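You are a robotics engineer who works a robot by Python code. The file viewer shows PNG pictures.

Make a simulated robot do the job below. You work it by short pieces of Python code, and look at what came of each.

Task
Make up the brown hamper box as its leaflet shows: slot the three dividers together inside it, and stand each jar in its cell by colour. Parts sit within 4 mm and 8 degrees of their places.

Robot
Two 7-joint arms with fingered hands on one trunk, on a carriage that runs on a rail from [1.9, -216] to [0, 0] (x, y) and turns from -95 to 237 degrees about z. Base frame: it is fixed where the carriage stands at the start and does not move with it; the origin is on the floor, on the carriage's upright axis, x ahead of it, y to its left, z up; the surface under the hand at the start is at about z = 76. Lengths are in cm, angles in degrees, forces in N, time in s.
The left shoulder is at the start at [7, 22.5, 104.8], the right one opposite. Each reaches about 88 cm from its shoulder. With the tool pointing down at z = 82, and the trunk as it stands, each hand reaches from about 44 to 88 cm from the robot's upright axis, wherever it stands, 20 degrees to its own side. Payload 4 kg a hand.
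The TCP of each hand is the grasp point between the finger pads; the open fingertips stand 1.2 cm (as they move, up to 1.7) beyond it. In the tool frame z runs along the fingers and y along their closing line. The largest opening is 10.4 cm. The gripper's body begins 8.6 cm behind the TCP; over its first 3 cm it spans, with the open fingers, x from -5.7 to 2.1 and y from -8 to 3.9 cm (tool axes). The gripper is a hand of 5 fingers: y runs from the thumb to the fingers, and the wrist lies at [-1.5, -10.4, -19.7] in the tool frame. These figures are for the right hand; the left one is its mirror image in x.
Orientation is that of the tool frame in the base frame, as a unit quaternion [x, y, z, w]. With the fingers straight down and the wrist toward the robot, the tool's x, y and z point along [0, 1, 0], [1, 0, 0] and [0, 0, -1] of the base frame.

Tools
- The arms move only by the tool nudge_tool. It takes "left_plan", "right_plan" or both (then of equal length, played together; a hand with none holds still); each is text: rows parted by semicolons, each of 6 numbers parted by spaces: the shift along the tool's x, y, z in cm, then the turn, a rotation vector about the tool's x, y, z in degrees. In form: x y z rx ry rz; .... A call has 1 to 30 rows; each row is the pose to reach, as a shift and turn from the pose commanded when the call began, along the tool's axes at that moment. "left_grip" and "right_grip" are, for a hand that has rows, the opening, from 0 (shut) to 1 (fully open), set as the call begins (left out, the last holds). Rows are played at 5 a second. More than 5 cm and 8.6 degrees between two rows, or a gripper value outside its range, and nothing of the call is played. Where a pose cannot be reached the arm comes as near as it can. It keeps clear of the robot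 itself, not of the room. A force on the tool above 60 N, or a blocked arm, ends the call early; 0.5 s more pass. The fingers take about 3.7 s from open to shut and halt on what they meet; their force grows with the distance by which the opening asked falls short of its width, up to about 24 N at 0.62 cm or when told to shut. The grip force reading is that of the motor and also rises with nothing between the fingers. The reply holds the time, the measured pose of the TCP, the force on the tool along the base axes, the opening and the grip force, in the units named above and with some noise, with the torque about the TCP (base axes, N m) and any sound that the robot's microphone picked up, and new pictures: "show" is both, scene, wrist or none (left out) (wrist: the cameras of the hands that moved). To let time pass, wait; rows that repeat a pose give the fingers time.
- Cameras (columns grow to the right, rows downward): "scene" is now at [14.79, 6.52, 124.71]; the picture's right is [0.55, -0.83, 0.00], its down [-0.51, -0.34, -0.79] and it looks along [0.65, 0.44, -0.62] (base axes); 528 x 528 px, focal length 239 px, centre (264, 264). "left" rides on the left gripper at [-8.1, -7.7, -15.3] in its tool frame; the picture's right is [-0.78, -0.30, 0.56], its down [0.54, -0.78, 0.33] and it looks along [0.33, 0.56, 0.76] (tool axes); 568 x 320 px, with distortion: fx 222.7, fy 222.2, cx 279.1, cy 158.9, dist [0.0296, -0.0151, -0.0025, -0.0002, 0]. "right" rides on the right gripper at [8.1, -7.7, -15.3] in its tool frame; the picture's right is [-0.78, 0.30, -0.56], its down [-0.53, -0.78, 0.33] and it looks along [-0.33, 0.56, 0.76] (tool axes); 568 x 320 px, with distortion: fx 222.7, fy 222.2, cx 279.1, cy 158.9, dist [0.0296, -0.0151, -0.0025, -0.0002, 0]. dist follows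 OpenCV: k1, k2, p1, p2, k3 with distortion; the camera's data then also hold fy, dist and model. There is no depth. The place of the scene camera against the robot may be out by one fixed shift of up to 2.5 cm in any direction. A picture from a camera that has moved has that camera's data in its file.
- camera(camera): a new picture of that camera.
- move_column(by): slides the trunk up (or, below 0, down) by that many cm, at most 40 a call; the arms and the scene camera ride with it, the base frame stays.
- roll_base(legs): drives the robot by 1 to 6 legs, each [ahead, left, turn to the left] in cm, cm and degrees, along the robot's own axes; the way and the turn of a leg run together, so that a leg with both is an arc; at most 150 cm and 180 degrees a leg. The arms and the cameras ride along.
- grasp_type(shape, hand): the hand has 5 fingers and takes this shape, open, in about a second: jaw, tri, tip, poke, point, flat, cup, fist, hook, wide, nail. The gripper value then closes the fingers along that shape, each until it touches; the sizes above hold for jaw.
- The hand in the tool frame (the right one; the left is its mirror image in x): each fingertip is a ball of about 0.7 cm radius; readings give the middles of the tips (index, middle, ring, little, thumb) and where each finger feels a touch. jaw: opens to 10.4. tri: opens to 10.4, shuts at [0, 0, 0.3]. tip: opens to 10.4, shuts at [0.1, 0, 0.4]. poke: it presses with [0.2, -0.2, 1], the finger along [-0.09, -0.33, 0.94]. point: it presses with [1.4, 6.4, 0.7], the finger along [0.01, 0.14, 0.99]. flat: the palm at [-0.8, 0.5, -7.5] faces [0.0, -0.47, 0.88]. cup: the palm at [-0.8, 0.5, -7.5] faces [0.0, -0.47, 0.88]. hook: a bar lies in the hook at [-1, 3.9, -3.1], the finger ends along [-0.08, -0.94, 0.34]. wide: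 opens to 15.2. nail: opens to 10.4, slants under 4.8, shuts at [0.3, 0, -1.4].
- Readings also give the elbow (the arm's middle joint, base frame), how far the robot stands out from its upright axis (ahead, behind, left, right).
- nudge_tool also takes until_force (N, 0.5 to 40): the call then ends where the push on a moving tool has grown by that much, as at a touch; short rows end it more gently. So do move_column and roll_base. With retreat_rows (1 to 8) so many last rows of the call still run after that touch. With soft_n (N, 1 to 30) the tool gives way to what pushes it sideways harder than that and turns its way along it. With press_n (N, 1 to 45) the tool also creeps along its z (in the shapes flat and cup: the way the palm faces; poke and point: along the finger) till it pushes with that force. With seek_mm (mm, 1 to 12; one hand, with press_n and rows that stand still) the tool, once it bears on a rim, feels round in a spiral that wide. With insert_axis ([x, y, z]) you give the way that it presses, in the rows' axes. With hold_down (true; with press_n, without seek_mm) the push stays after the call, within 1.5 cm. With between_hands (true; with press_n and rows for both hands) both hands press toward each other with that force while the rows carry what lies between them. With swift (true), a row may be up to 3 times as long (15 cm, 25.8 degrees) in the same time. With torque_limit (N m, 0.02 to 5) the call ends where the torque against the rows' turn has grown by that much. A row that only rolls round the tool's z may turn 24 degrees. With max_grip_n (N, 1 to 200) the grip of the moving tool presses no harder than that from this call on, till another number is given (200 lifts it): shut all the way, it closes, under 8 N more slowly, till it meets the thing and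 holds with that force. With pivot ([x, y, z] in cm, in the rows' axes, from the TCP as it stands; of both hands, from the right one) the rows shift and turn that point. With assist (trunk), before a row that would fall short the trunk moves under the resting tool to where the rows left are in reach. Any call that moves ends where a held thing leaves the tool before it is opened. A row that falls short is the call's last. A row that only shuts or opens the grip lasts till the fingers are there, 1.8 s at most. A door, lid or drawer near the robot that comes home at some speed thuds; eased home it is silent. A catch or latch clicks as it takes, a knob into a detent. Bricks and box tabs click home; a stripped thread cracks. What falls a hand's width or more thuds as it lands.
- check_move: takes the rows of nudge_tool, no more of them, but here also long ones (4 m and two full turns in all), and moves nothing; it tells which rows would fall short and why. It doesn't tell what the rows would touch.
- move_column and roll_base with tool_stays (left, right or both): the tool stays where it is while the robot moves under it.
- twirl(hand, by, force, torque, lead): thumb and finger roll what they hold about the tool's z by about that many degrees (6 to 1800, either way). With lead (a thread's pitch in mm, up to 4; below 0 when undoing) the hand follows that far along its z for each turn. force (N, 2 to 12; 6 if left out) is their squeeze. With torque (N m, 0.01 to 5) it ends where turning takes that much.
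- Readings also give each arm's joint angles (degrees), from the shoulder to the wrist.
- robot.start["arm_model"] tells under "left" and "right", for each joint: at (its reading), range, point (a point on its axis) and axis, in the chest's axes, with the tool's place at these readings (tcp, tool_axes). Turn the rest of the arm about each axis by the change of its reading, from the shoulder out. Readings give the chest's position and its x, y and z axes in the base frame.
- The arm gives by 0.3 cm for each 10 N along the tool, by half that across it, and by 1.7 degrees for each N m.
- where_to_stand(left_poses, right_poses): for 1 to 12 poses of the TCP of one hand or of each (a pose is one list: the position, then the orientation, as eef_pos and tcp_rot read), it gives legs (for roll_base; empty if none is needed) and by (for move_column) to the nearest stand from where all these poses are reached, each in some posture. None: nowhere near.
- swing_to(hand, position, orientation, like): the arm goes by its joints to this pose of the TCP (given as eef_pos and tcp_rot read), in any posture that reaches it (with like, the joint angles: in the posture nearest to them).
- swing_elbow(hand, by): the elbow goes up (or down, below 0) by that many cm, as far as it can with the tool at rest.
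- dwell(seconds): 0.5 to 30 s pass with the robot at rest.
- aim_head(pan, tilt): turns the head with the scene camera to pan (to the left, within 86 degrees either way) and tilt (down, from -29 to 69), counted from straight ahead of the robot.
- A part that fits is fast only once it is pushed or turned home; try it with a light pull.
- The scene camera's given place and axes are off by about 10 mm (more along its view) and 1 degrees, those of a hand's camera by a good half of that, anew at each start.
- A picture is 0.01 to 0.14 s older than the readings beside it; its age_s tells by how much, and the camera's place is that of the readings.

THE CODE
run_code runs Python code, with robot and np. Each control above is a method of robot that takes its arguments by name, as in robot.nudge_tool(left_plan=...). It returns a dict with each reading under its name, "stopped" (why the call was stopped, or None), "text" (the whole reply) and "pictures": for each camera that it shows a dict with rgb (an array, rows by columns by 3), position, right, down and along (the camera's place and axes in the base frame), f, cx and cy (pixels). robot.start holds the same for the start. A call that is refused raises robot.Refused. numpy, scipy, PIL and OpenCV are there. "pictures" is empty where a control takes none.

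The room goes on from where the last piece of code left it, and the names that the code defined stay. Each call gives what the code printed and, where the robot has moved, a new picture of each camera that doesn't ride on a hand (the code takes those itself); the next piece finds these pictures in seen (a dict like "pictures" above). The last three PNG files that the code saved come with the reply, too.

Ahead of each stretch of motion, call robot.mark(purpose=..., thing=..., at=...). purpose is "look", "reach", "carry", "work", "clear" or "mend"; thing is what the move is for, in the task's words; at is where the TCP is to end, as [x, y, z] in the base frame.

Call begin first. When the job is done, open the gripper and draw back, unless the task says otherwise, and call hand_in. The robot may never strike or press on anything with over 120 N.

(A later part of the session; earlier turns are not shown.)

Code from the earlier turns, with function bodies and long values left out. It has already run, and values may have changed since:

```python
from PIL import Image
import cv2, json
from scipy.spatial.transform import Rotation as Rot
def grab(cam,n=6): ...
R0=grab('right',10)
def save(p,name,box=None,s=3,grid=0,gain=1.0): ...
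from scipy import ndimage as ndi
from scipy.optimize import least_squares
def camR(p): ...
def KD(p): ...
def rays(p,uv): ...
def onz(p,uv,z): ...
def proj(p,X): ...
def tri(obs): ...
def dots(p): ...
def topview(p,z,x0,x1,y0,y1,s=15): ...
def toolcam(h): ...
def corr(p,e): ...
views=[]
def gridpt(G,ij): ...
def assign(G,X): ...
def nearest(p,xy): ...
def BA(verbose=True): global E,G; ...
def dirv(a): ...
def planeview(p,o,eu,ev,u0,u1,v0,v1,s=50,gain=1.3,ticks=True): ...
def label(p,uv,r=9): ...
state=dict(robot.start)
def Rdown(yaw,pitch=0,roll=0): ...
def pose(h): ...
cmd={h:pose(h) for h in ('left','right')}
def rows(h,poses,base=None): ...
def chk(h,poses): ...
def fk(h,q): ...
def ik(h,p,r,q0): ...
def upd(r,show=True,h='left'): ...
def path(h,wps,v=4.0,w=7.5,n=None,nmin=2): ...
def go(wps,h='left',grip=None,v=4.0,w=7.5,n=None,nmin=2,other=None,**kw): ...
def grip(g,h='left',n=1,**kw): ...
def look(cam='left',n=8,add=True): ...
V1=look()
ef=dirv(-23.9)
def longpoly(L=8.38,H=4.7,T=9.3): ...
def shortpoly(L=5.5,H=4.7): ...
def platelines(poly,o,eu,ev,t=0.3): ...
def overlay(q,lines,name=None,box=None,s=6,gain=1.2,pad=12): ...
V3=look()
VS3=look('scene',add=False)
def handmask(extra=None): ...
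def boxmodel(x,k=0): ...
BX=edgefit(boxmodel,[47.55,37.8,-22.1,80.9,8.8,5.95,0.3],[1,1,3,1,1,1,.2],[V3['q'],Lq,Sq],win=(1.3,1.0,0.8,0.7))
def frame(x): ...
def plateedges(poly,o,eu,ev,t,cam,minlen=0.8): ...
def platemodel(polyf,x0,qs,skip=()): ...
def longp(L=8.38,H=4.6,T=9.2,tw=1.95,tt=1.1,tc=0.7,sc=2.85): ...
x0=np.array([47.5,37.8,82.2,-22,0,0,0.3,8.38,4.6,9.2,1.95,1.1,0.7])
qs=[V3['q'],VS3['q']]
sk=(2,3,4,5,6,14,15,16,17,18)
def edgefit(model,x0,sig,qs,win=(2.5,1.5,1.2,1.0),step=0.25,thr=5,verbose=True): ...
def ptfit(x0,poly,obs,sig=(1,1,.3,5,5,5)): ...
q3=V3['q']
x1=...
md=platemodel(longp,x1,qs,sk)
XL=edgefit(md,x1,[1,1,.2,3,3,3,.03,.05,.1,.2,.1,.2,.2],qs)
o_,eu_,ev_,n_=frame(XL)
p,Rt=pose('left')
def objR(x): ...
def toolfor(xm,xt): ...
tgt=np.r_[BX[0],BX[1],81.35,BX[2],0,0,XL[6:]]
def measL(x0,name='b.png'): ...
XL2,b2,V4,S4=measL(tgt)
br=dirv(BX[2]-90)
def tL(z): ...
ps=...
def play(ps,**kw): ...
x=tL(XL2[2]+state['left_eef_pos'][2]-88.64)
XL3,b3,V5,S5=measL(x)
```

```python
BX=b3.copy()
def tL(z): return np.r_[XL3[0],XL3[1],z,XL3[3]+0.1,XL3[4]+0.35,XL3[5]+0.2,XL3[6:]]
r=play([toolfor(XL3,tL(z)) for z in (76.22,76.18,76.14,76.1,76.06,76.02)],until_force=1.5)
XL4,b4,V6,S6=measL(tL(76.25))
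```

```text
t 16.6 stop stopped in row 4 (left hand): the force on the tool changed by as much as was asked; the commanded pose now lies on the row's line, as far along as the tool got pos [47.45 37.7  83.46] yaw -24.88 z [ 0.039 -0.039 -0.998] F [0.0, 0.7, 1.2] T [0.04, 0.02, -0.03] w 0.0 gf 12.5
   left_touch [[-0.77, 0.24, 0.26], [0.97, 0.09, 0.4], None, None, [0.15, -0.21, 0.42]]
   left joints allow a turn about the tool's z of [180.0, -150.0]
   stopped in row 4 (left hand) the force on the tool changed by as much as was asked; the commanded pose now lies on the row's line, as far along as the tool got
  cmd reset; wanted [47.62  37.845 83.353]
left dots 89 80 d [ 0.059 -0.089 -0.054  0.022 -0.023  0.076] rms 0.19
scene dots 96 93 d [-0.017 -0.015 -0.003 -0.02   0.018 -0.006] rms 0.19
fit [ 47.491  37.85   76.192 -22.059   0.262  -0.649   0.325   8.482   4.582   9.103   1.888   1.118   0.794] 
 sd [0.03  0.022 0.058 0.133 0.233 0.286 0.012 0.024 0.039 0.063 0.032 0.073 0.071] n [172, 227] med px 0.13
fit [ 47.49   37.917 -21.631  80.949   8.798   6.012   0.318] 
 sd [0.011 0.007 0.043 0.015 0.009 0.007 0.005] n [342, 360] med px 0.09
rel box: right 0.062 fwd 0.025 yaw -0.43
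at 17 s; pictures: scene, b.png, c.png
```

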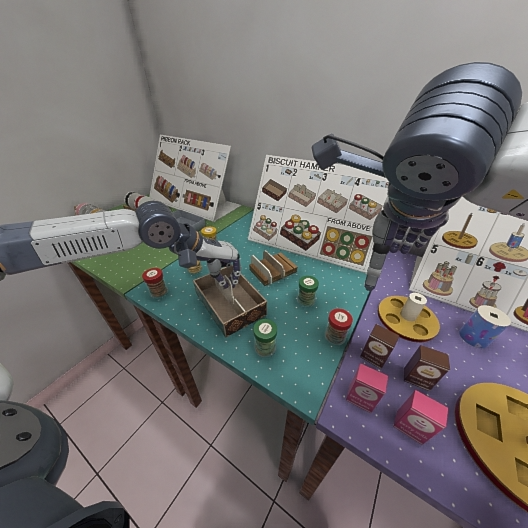

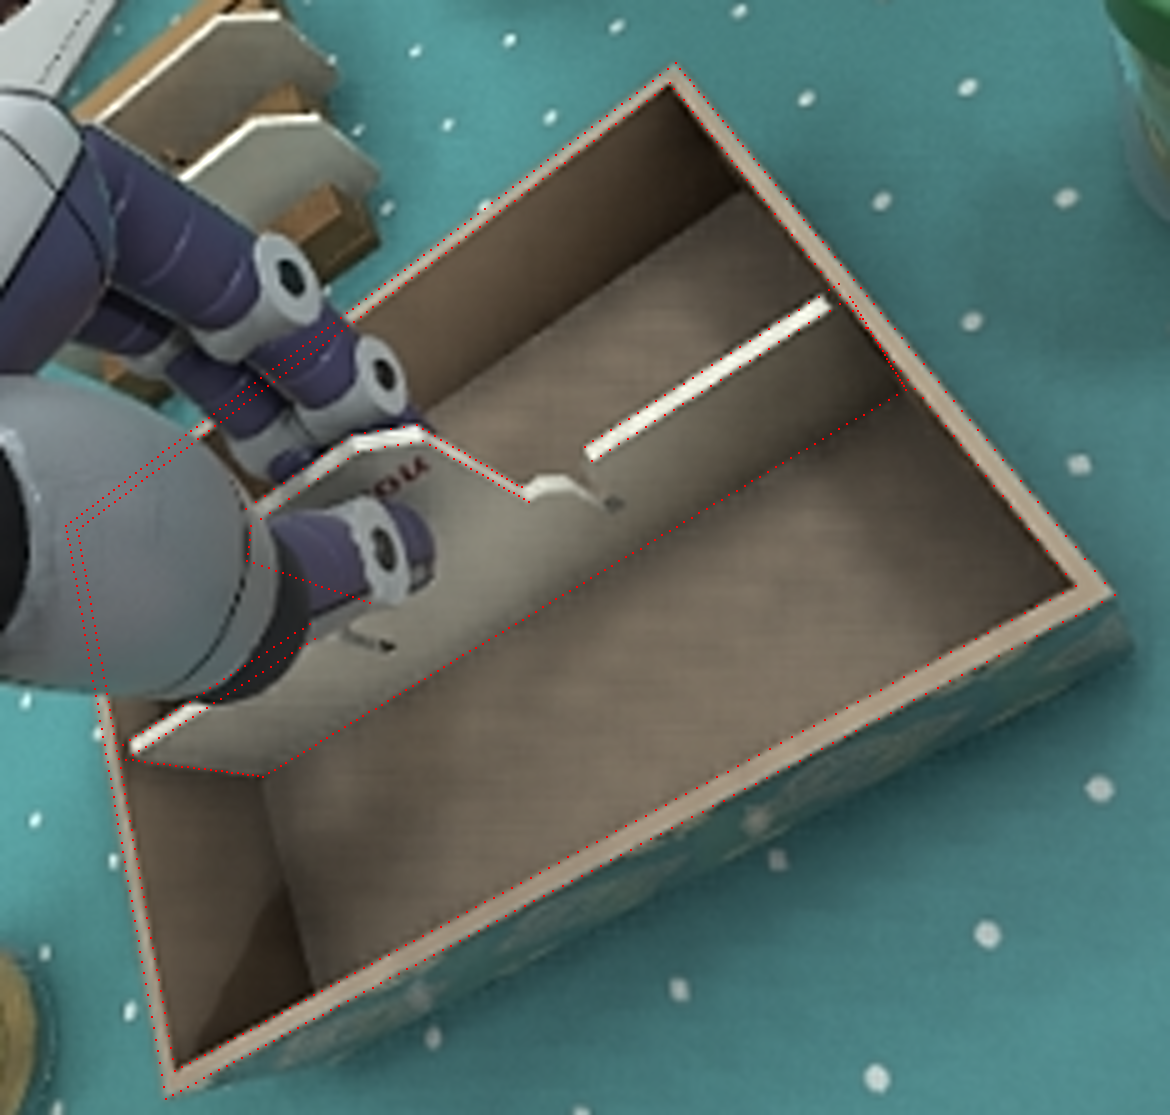

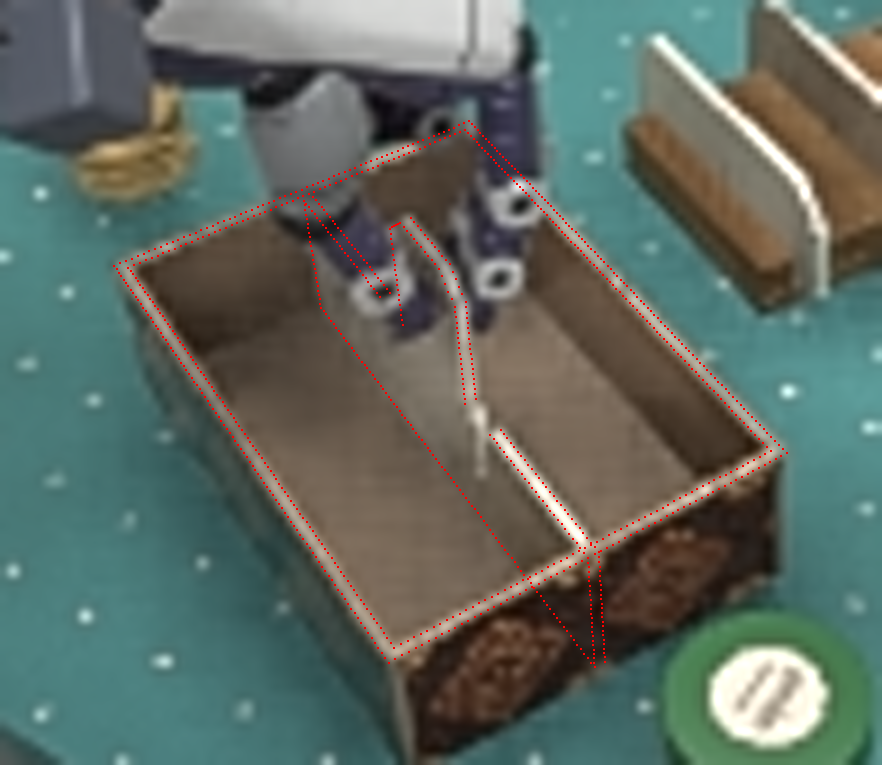

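```python
robot.mark(purpose='clear',thing='long divider',at=[47.5,37.8,88.5])
r=grip(0.16,n=2)
XL5,b5,V7,S7=measL(XL4)
```

```text
t 18.2 stop None pos [47.45 37.7  83.44] yaw -24.88 z [ 0.039 -0.039 -0.998] F [0.7, 0.4, 0.5] T [0.01, 0.02, 0.0] w 1.63 gf 0.1
   left_mean force [0.1, 0.17, 0.01]
   right_mean force [-0.02, -0.17, 0.02]
   left joints allow a turn about the tool's z of [180.0, -150.0]
  tips [[-0.77, 1.57, 0.34], [0.89, 1.63, 0.38], [2.49, -0.57, -5.62], [3.69, -0.83, -6.24], [0.02, -1.54, 0.33]]
left dots 90 79 d [ 0.062 -0.084 -0.058  0.022 -0.028  0.079] rms 0.19
scene dots 96 93 d [-0.016 -0.015  0.002 -0.017  0.017 -0.009] rms 0.19
fit [ 47.538  37.733  76.039 -22.108  -2.39   -0.966   0.317   8.467   4.519   9.233   1.896   1.18    0.752] 
 sd [0.034 0.027 0.07  0.141 0.265 0.348 0.013 0.025 0.043 0.077 0.039 0.09  0.089] n [159, 208] med px 0.27
fit [ 47.49   37.917 -21.628  80.949   8.799   6.011   0.317] 
 sd [0.011 0.007 0.043 0.015 0.009 0.007 0.005] n [341, 368] med px 0.09
rel box: right 0.154 fwd 0.112 yaw -0.48
at 18 s; pictures: scene, b.png, c.png
```

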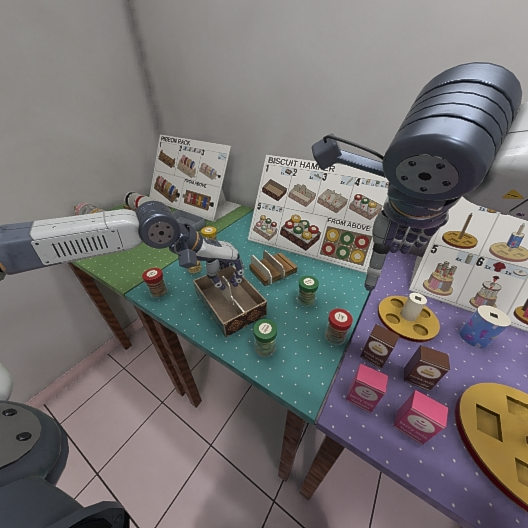

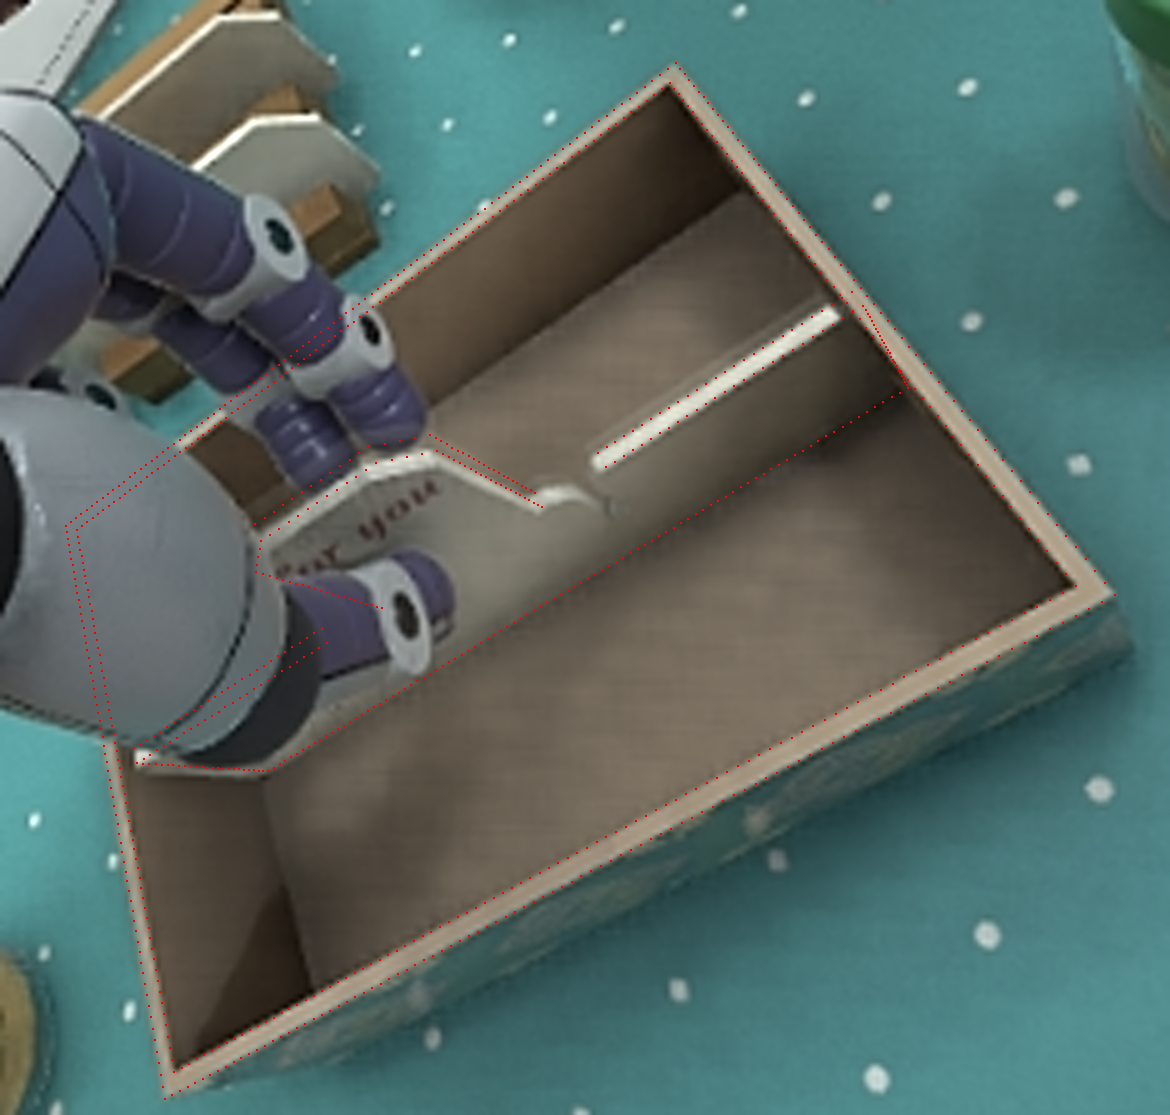

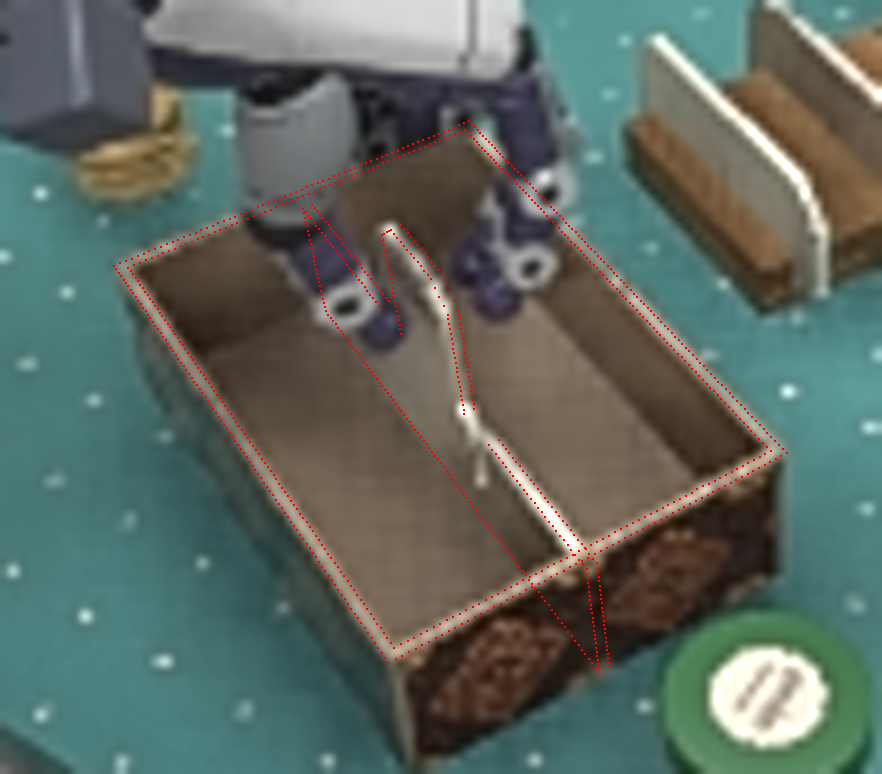

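```python
x=XL4.copy(); x[4]=-3.5
XL6,b6,V8,S8=measL(x)
a=[np.clip(cv2.resize(np.asarray(v['p']['rgb'],np.float32)[150:230,250:390],None,fx=5,fy=5,interpolation=cv2.INTER_CUBIC)*1.2,0,255).astype(np.uint8) for v in (V6,V7,V8)]
Image.fromarray(np.vstack(a)).save('a.png')
```

```text
left dots 90 79 d [ 0.062 -0.084 -0.058  0.022 -0.029  0.079] rms 0.19
scene dots 97 94 d [-0.023 -0.018 -0.    -0.02   0.021 -0.015] rms 0.20
fit [ 47.532  37.841  76.183 -21.903  -3.536  -0.719   0.324   8.496   4.569   9.128   1.902   1.12    0.784] 
 sd [0.034 0.024 0.067 0.125 0.21  0.321 0.012 0.025 0.041 0.073 0.036 0.083 0.08 ] n [174, 187] med px 0.13
fit [ 47.49   37.917 -21.625  80.949   8.799   6.012   0.318] 
 sd [0.011 0.007 0.044 0.015 0.009 0.007 0.005] n [340, 369] med px 0.10
rel box: right 0.055 fwd 0.067 yaw -0.28
at 18 s; pictures: b.png, c.png, a.png
```

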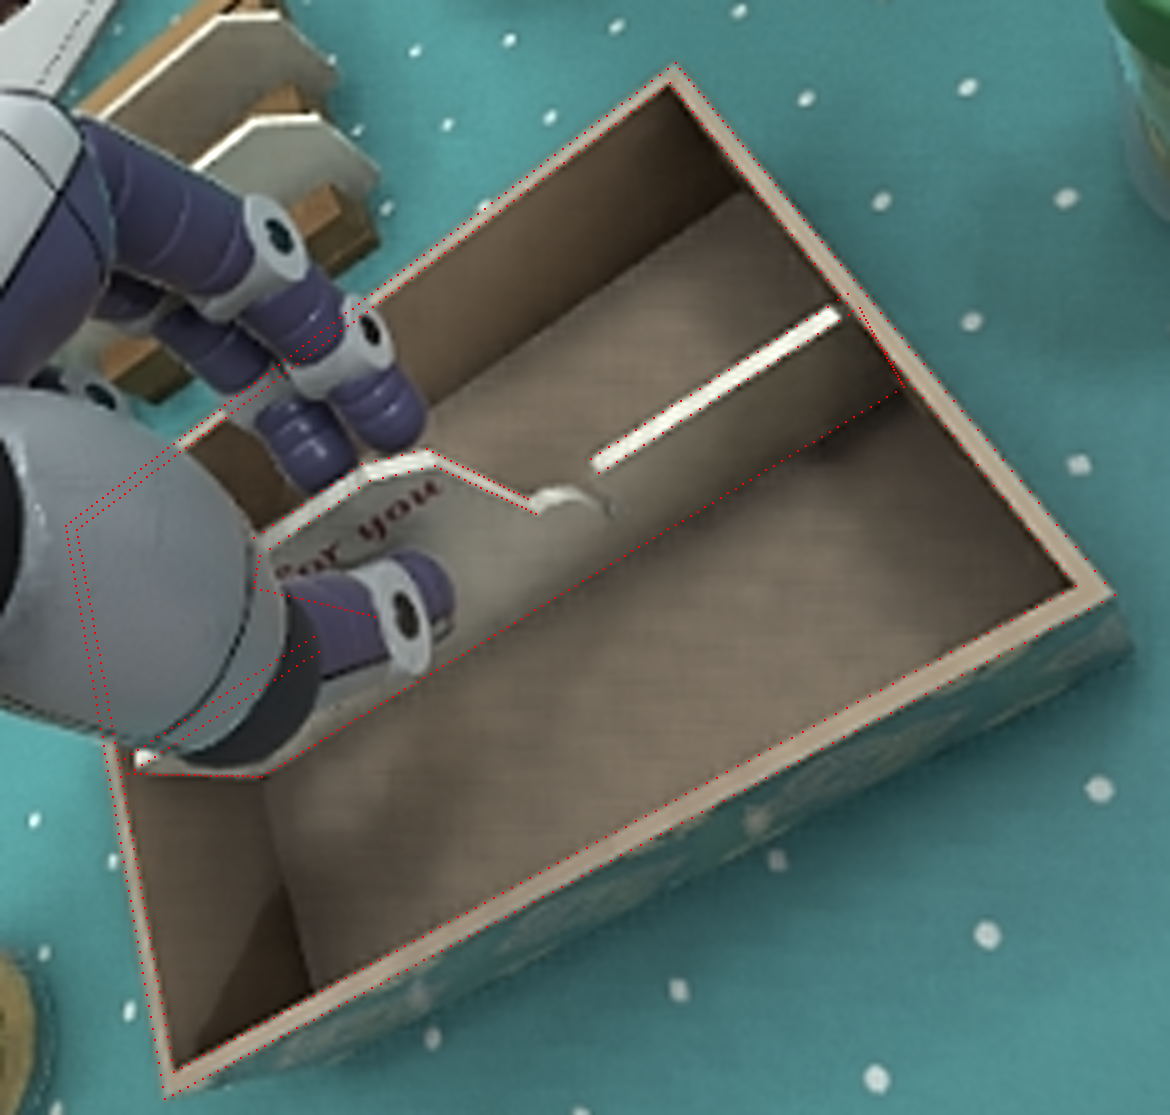

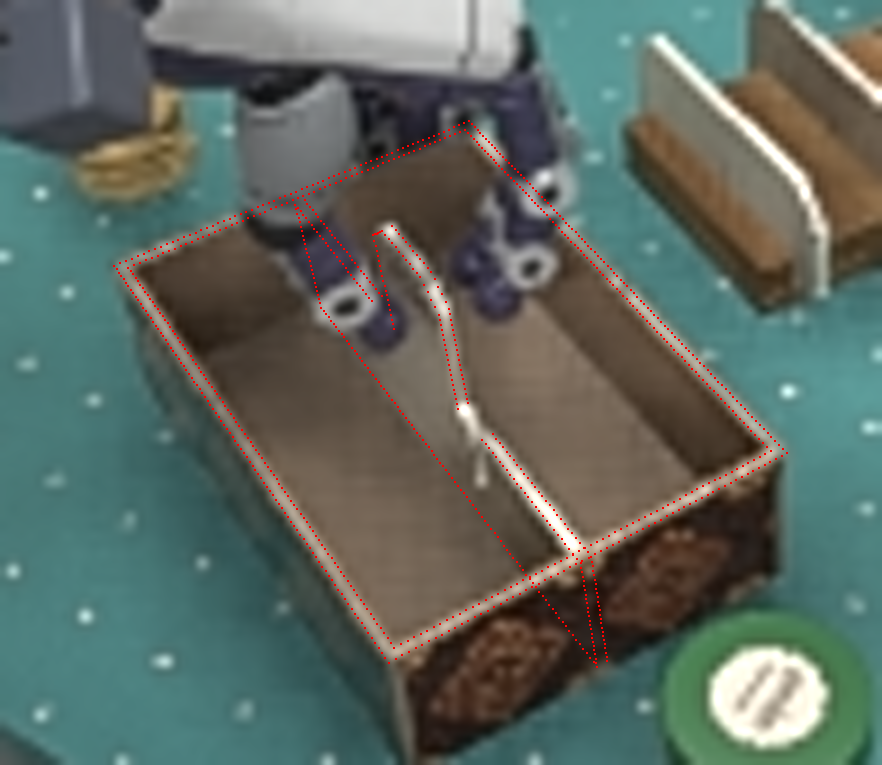

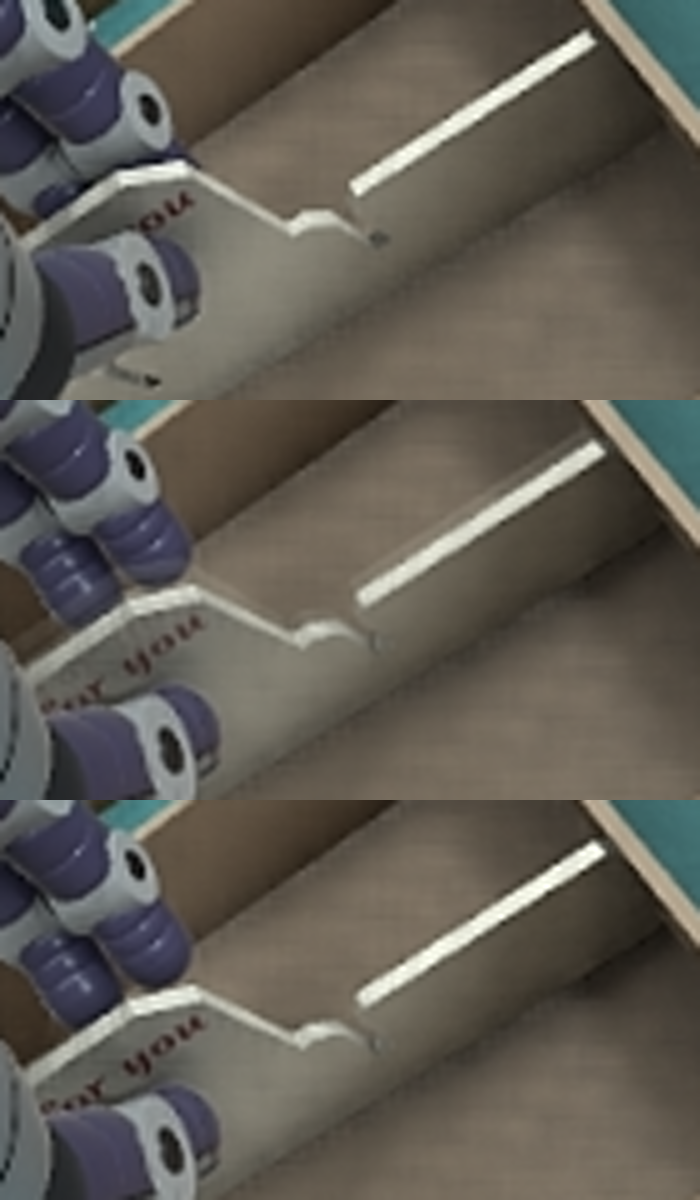

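```python
r=upd(robot.dwell(seconds=0.5)); print(r['text'])
XL7,b7,V9,S9=measL(XL6)
a=[np.clip(cv2.resize(np.asarray(v['p']['rgb'],np.float32)[150:230,250:390],None,fx=5,fy=5,interpolation=cv2.INTER_CUBIC)*1.2,0,255).astype(np.uint8) for v in (V6,V8,V9)]
Image.fromarray(np.vstack(a)).save('a.png')
```

```text
t 19.0 stop None pos [47.45 37.7  83.44] yaw -24.88 z [ 0.039 -0.039 -0.998] F [0.6, -1.1, -0.1] T [-0.05, 0.0, 0.04] w 1.63 gf 0.1
   left_mean force [-0.21, 0.13, -0.03]
   right_mean force [0.05, 0.4, 0.06]
time: 19.0
left_eef_pos: [47.45, 37.7, 83.44]
left_tcp_rot: [0.843, 0.538, 0.006, 0.027]
left_wrist_force: [0.6, -1.1, -0.1]
left_mean force: [-0.21, 0.13, -0.03]
left_torque: [-0.05, 0.0, 0.04]
left_gripper_width: 1.63
left_gripper_force: 0.1
left_shape: tri
left_fingertips: [[-0.77, 1.57, 0.34], [0.89, 1.63, 0.38], [2.48, -0.67, -5.51], [3.68, -0.85, -6.14], [0.02, -1.54, 0.33]]
left_joint angles: [39.4, 91.3, -44.1, 117.0, 88.7, -45.3, 1.7]
left_elbow: [8.38, 56.6, 105.46]
right_eef_pos: [51.54, 7.24, 100.55]
right_tcp_rot: [0.707, 0.707, 0.0, 0.001]
right_wrist_force: [-0.4, -0.9, 0.1]
right_mean force: [0.05, 0.4, 0.06]
right_torque: [0.01, -0.01, -0.01]
right_gripper_width: 10.38
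right_gripper_force: 0.0
right_shape: jaw
right_fingertips: [[0.61, 5.76, 0.3], [-1.04, 5.92, 0.44], [-2.79, 5.91, 0.06], [-4.27, 5.67, -1.89], [0.02, -5.89, 0.17]]
right_joint angles: [107.1, 8.8, -81.8, 96.4, -109.1, 96.8, -95.0]
right_elbow: [39.33, -25.79, 114.95]
trunk travel left (down, up): [-54.3, 39.7]
robot x, y, heading: [0.14, -0.21, -0.2]
stands out: [59.2, 22.8, 63.0, 238.1]
chest position: [0.09, 0.05, 104.92]
chest axes: [[1.0, 0.0, 0.0], [0.0, 1.0, 0.0], [0.0, 0.0, 1.0]]
head pan, tilt: [33.7, 38.2]
left dots 93 81 d [ 0.059 -0.083 -0.057  0.024 -0.029  0.078] rms 0.19
scene dots 96 93 d [-0.015 -0.026 -0.    -0.026  0.015 -0.01 ] rms 0.19
fit [ 47.652  37.883  75.871 -22.171  -0.891  -1.787   0.294   8.509   4.525   9.157   1.901   1.144   0.751] 
 sd [0.033 0.025 0.064 0.137 0.254 0.32  0.015 0.025 0.041 0.069 0.034 0.085 0.096] n [140, 217] med px 0.28
fit [ 47.491  37.916 -21.632  80.947   8.797   6.011   0.318] 
 sd [0.011 0.007 0.043 0.015 0.009 0.007 0.005] n [341, 361] med px 0.09
rel box: right -0.029 fwd 0.161 yaw -0.54
at 19 s; pictures: scene, b.png, c.png, a.png
```

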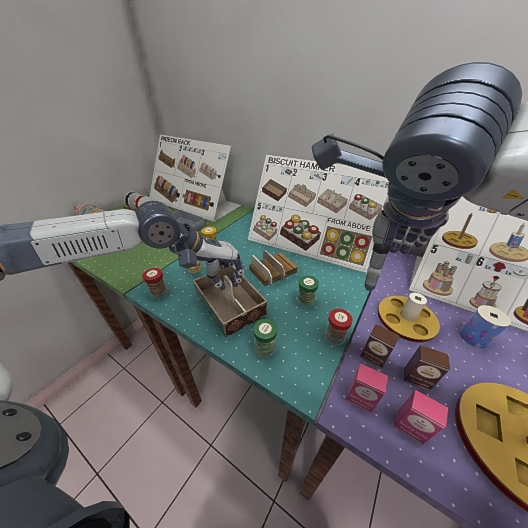

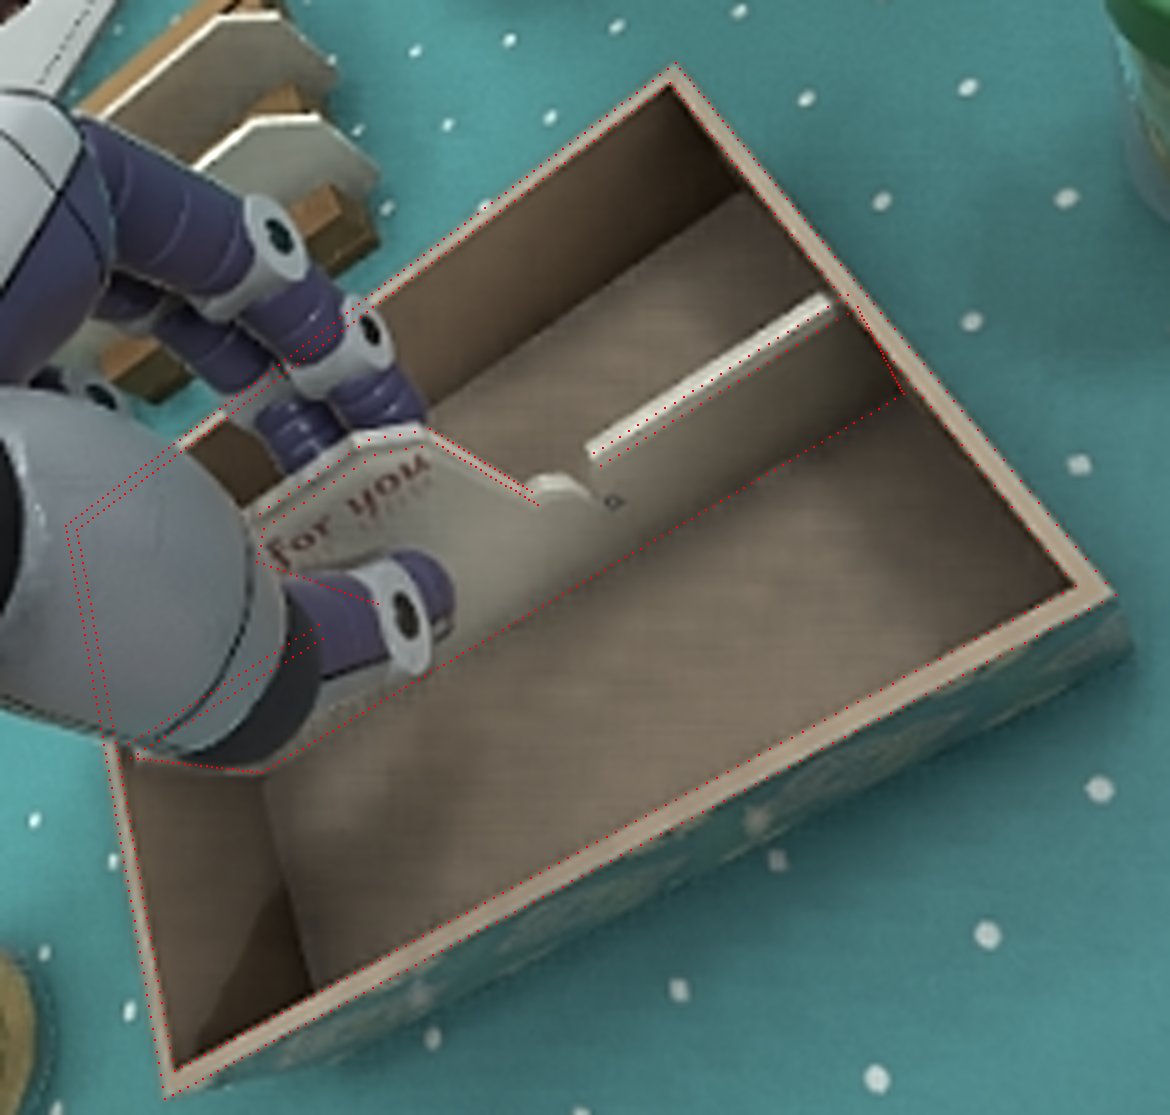

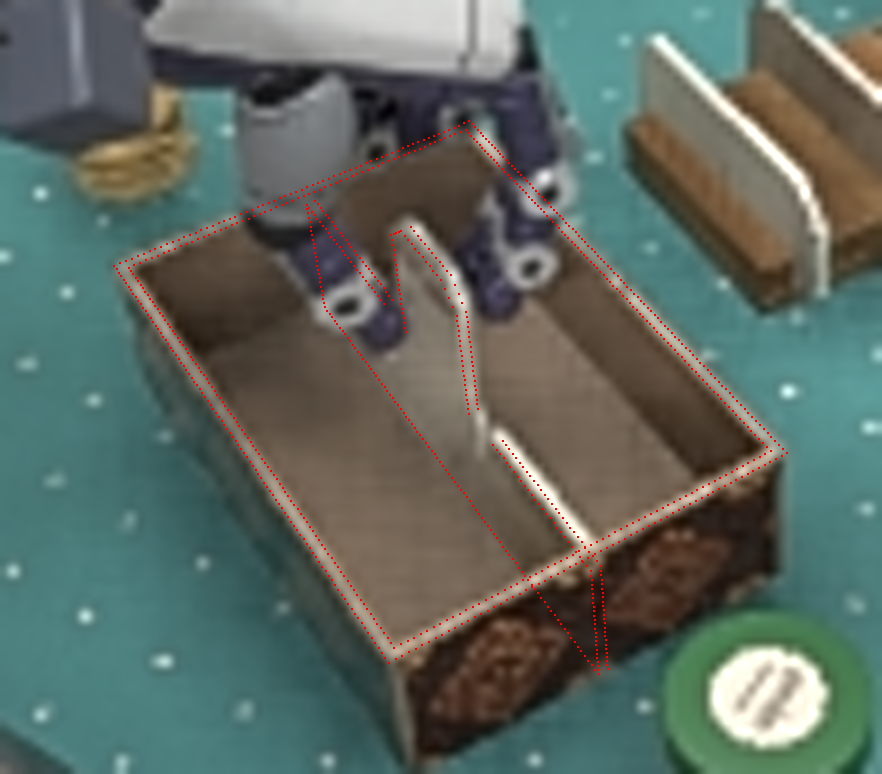

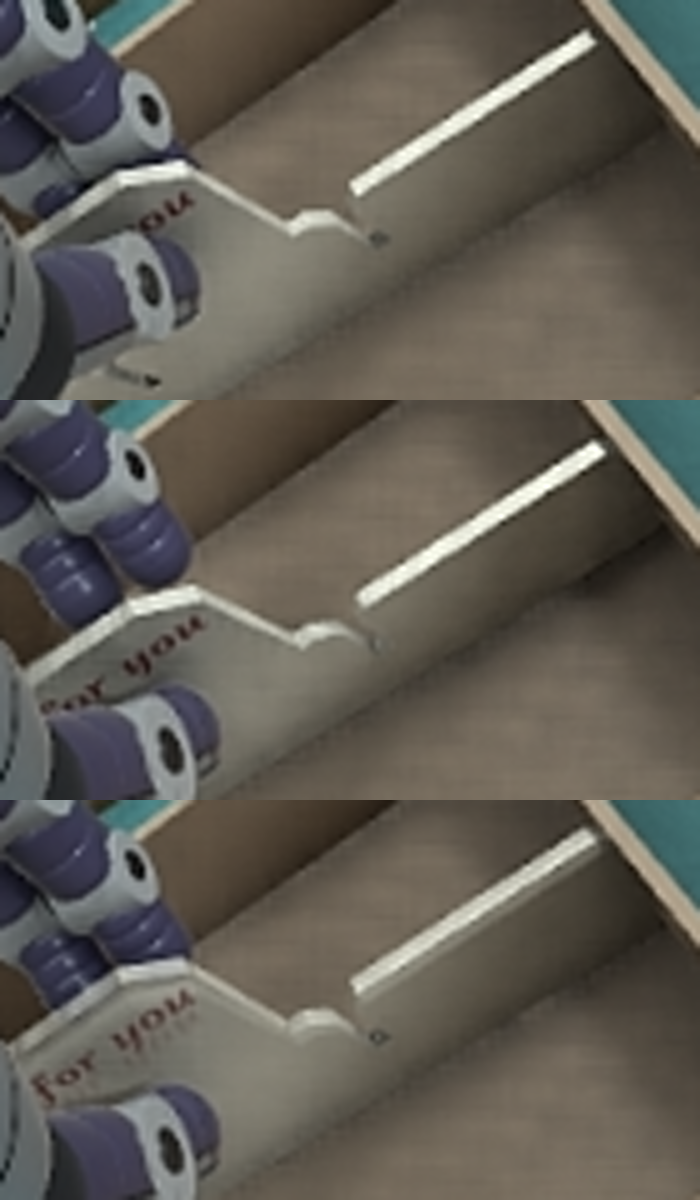

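```python
r=upd(robot.dwell(seconds=2.0))
fr=[robot.camera(camera='left')['pictures']['left'] for i in range(6)]
Image.fromarray(np.hstack([np.clip(cv2.resize(np.asarray(p['rgb'],np.float32)[165:225,262:302],None,fx=5,fy=5,interpolation=cv2.INTER_CUBIC)*1.2,0,255).astype(np.uint8) for p in fr])).save('a.png')
XL7,b7,V9,S9=measL(XL4)
```

```text
t 21.3 stop None pos [47.45 37.7  83.44] yaw -24.88 z [ 0.039 -0.039 -0.998] F [0.0, 0.4, -0.6] T [0.01, 0.02, 0.0] w 1.63 gf 0.0
   left_mean force [-0.09, -0.01, 0.22]
   right_mean force [-0.06, 0.08, 0.07]
left dots 88 77 d [ 0.059 -0.084 -0.059  0.021 -0.028  0.081] rms 0.19
scene dots 95 92 d [-0.014 -0.021  0.002 -0.022  0.016 -0.007] rms 0.19
fit [ 47.526  37.759  76.083 -22.553  -0.852   0.288   0.323   8.482   4.591   9.075   1.914   1.136   0.785] 
 sd [0.031 0.024 0.064 0.143 0.237 0.32  0.012 0.024 0.04  0.066 0.033 0.074 0.074] n [154, 214] med px 0.17
fit [ 47.491  37.917 -21.63   80.948   8.799   6.011   0.317] 
 sd [0.011 0.007 0.043 0.015 0.009 0.007 0.005] n [341, 366] med px 0.10
rel box: right 0.134 fwd 0.091 yaw -0.92
at 22 s; pictures: scene, a.png, b.png, c.png
```

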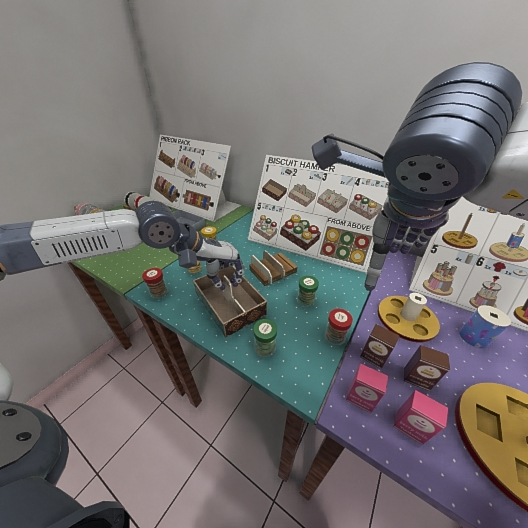

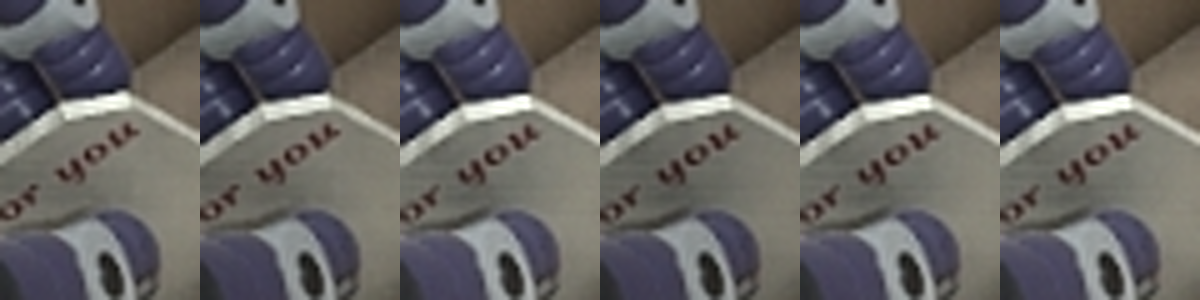

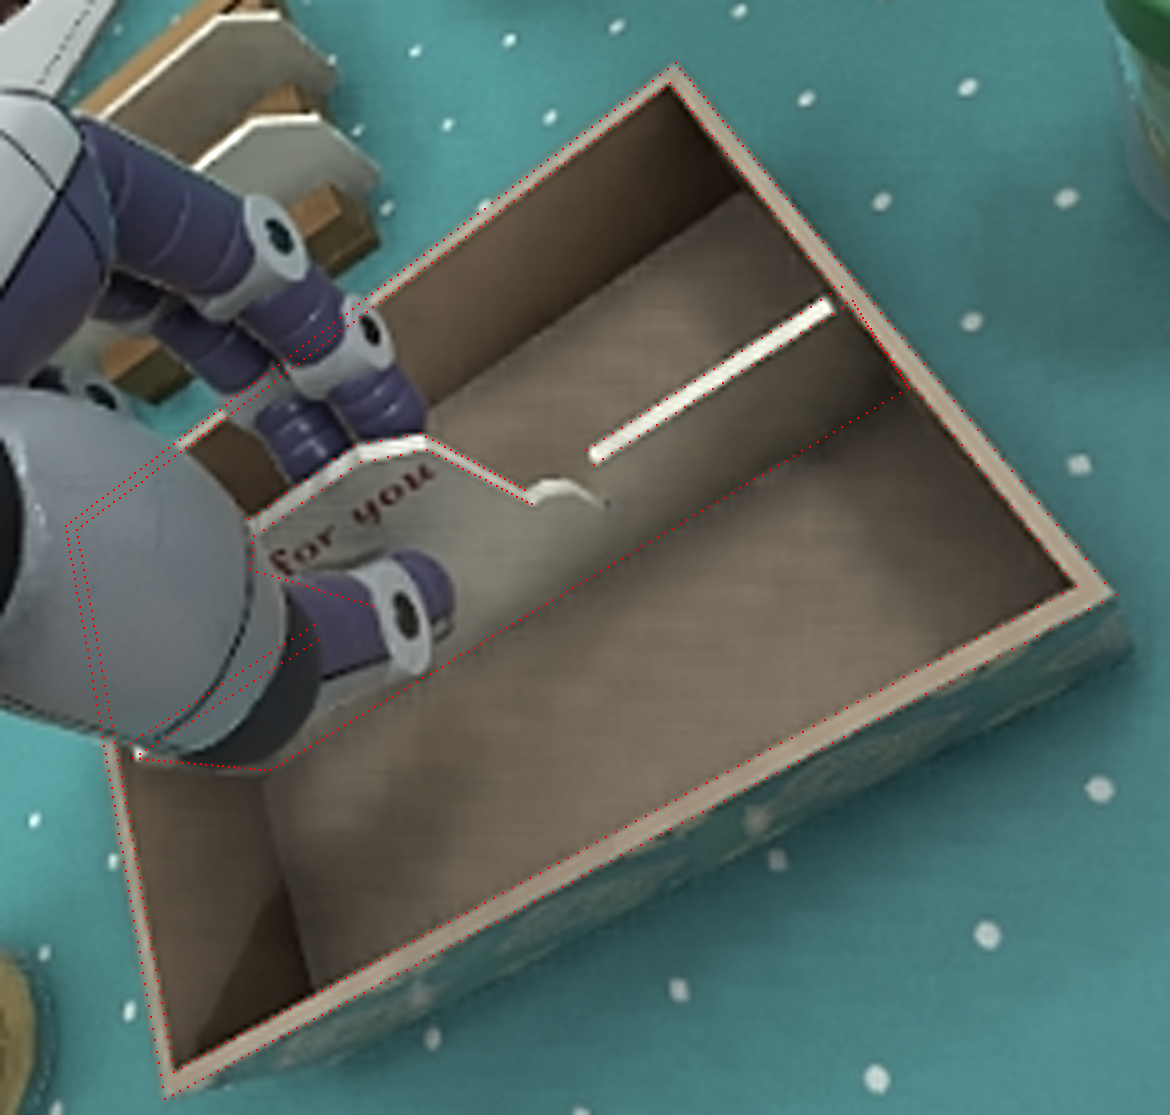

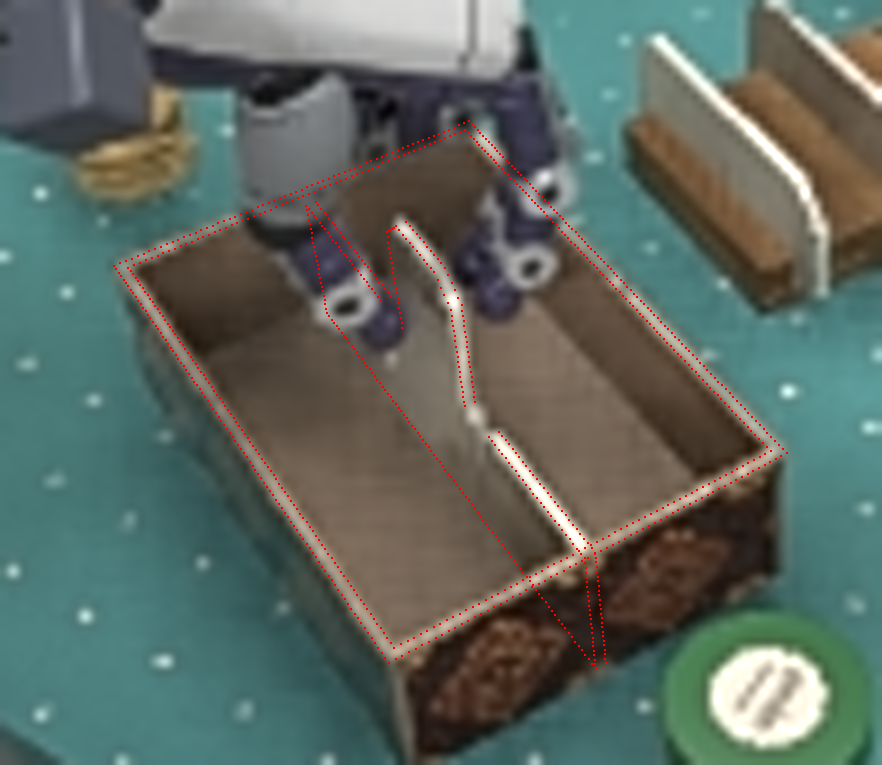

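```python
for v in (V4,V5): views.append(v)
BA()
Rq,Lq,Sq=[v['q'] for v in views[:3]]
VR=look('right',add=False)
print('rack change',np.abs(VR['p']['rgb'][20:110,0:70]-R0['rgb'][20:110,0:70]).mean(), cv2.phaseCorrelate(np.float32(VR['p']['rgb'][15:115,0:70,0]),np.float32(R0['rgb'][15:115,0:70,0])))
def shortp(L=5.5,H=4.6,Lt=4.3,ct=1.15,cb=0.4,ch=0.4):
    r=[(0.18,H/2),(0.18,1.3),(0.45,0),(L-cb,0),(L,ch),(L,H-ct),(Lt,H)]
    return r+[(-a,b) for a,b in r[::-1]]
sks=(0,1,11,12,13)
XS=[]
for vv in (-9.22,-4.66):
    c=np.array([69.68,33.37,76.55])+vv*ef
    x0=np.r_[c,-23.9,0.5,0,0.31,5.5,4.6,4.3,1.15,0.4,0.4]
    qs=[V1['q'],VR['q'],Lq,Sq]; md=platemodel(shortp,x0,qs,sks+(2,10))
    X=edgefit(md,x0,[.5,.5,.2,2,2,.5,.02,.2,.02,.2,.2,.01,.01],qs,win=(1.3,1,.8)); XS.append(X)
overlay(V1['q'],md(X,0),'a.png'); overlay(VR['q'],md(X,1),'b.png');
```

```text
right 87 rms 0.1 [-0.007 -0.003 -0.004  0.007 -0.004 -0.002]
left 141 rms 0.12 [0.034 0.026 0.058 0.032 0.049 0.021]
scene 105 rms 0.16 [ 0.001 -0.     0.001 -0.003  0.004  0.002]
left 67 rms 0.14 [ 0.025  0.006 -0.002 -0.074  0.033  0.009]
left 99 rms 0.12 [-0.046 -0.004 -0.045  0.034 -0.016  0.049]
left 60 rms 0.14 [-0.043 -0.023  0.078  0.067 -0.022 -0.044]
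left 100 rms 0.12 [-0.013 -0.105 -0.036 -0.017 -0.047 -0.162]
left 78 rms 0.14 [ 0.043  0.068 -0.035 -0.023  0.019  0.122]
G [56.076 25.342 75.946  3.     2.977  0.433] [0.143 0.046 0.17  0.005 0.005 0.098]
left [ 0.123  0.13  -0.482  0.016  0.473  0.418] [0.069 0.069 0.19  0.07  0.058 0.085]
right [ 0.329 -0.289  0.147  0.263  0.395 -0.055] [0.081 0.084 0.187 0.134 0.133 0.124]
scene [ 0.942 -0.163  1.079 -0.322  0.353  0.245] [0.142 0.141 0.177 0.127 0.14  0.125]
right dots 89 89 d [-0.016 -0.006 -0.011  0.007  0.017 -0.012] rms 0.15
rack change 4.706126 ((-0.025005208801509582, 0.006950667298255553), 0.982062754366133)
fit [ 61.339  37.159  76.618 -24.255  -0.032   0.031   0.323   5.631   4.601   4.296   1.166   0.4     0.4  ] 
 sd [0.023 0.025 0.035 0.084 0.247 0.387 0.008 0.03  0.02  0.11  0.11  0.01  0.01 ] n [88, 121, 73, 78] med px 0.08
fit [ 65.482  35.346  76.592 -24.229  -0.442  -0.032   0.328   5.612   4.6     4.36    1.219   0.4     0.4  ] 
 sd [0.038 0.024 0.039 0.112 0.397 0.381 0.009 0.026 0.02  0.082 0.086 0.01  0.01 ] n [113, 122, 87, 101] med px 0.10
at 22 s; pictures: a.png, b.png
```

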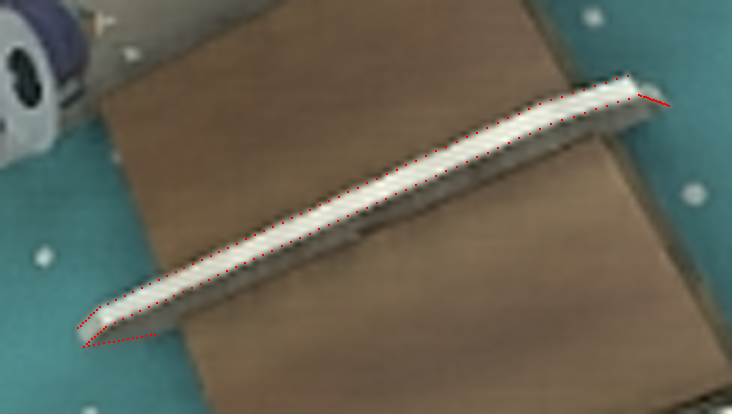

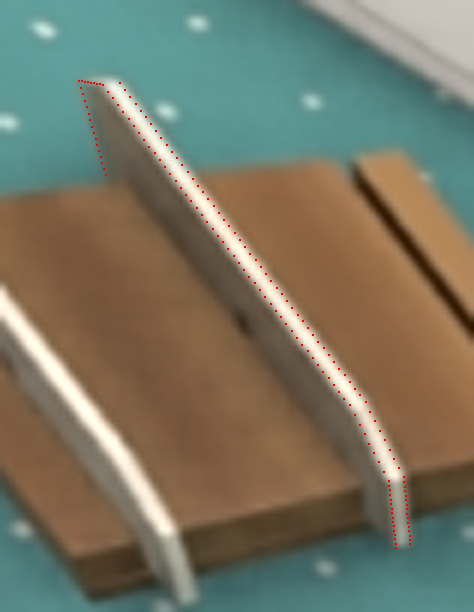

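```python
p0,r0=cmd['left']
ef=dirv(-24.25); er=dirv(-114.25)
Rg=Rdown(-26.5,pitch=-2)
g1=np.r_[XS[0][:2],80.4]-2.8*er+0.05*ef
robot.mark(purpose='reach',thing='first short divider',at=g1.tolist())
r=go([(p0+[0,0,1.5],r0),(p0+[0,0,4.0],r0),(p0+[0,0,5.5]+2.5*ef,r0),(g1+[0,0,7.5]-3*ef,Rg),(g1+[0,0,3.5],Rg),(g1+[0,0,2],Rg),(g1,Rg)],grip=0.26,v=2.2)
V10=look(add=False); VR=look('right',add=False)
md=platemodel(shortp,XS[0],[V10['q'],VR['q']],sks+(2,10))
overlay(V10['q'],md(XS[0],0),'a.png',pad=40,s=5); overlay(VR['q'],md(XS[0],1),'b.png',pad=30);
```

```text
t 25.0 stop None pos [62.54 39.69 80.4 ] yaw -26.65 z [ 0.028 -0.018 -0.999] F [0.3, 0.4, 0.8] T [-0.03, 0.04, 0.01] w 2.54 gf 0.0
   left joints allow a turn about the tool's z of [80.0, -180.0]
left dots 58 54 d [ 0.061 -0.137  0.06   0.076  0.049  0.041] rms 0.18
right dots 89 89 d [-0.011  0.004 -0.009  0.008  0.012 -0.007] rms 0.15
at 25 s; pictures: scene, a.png, b.png
```

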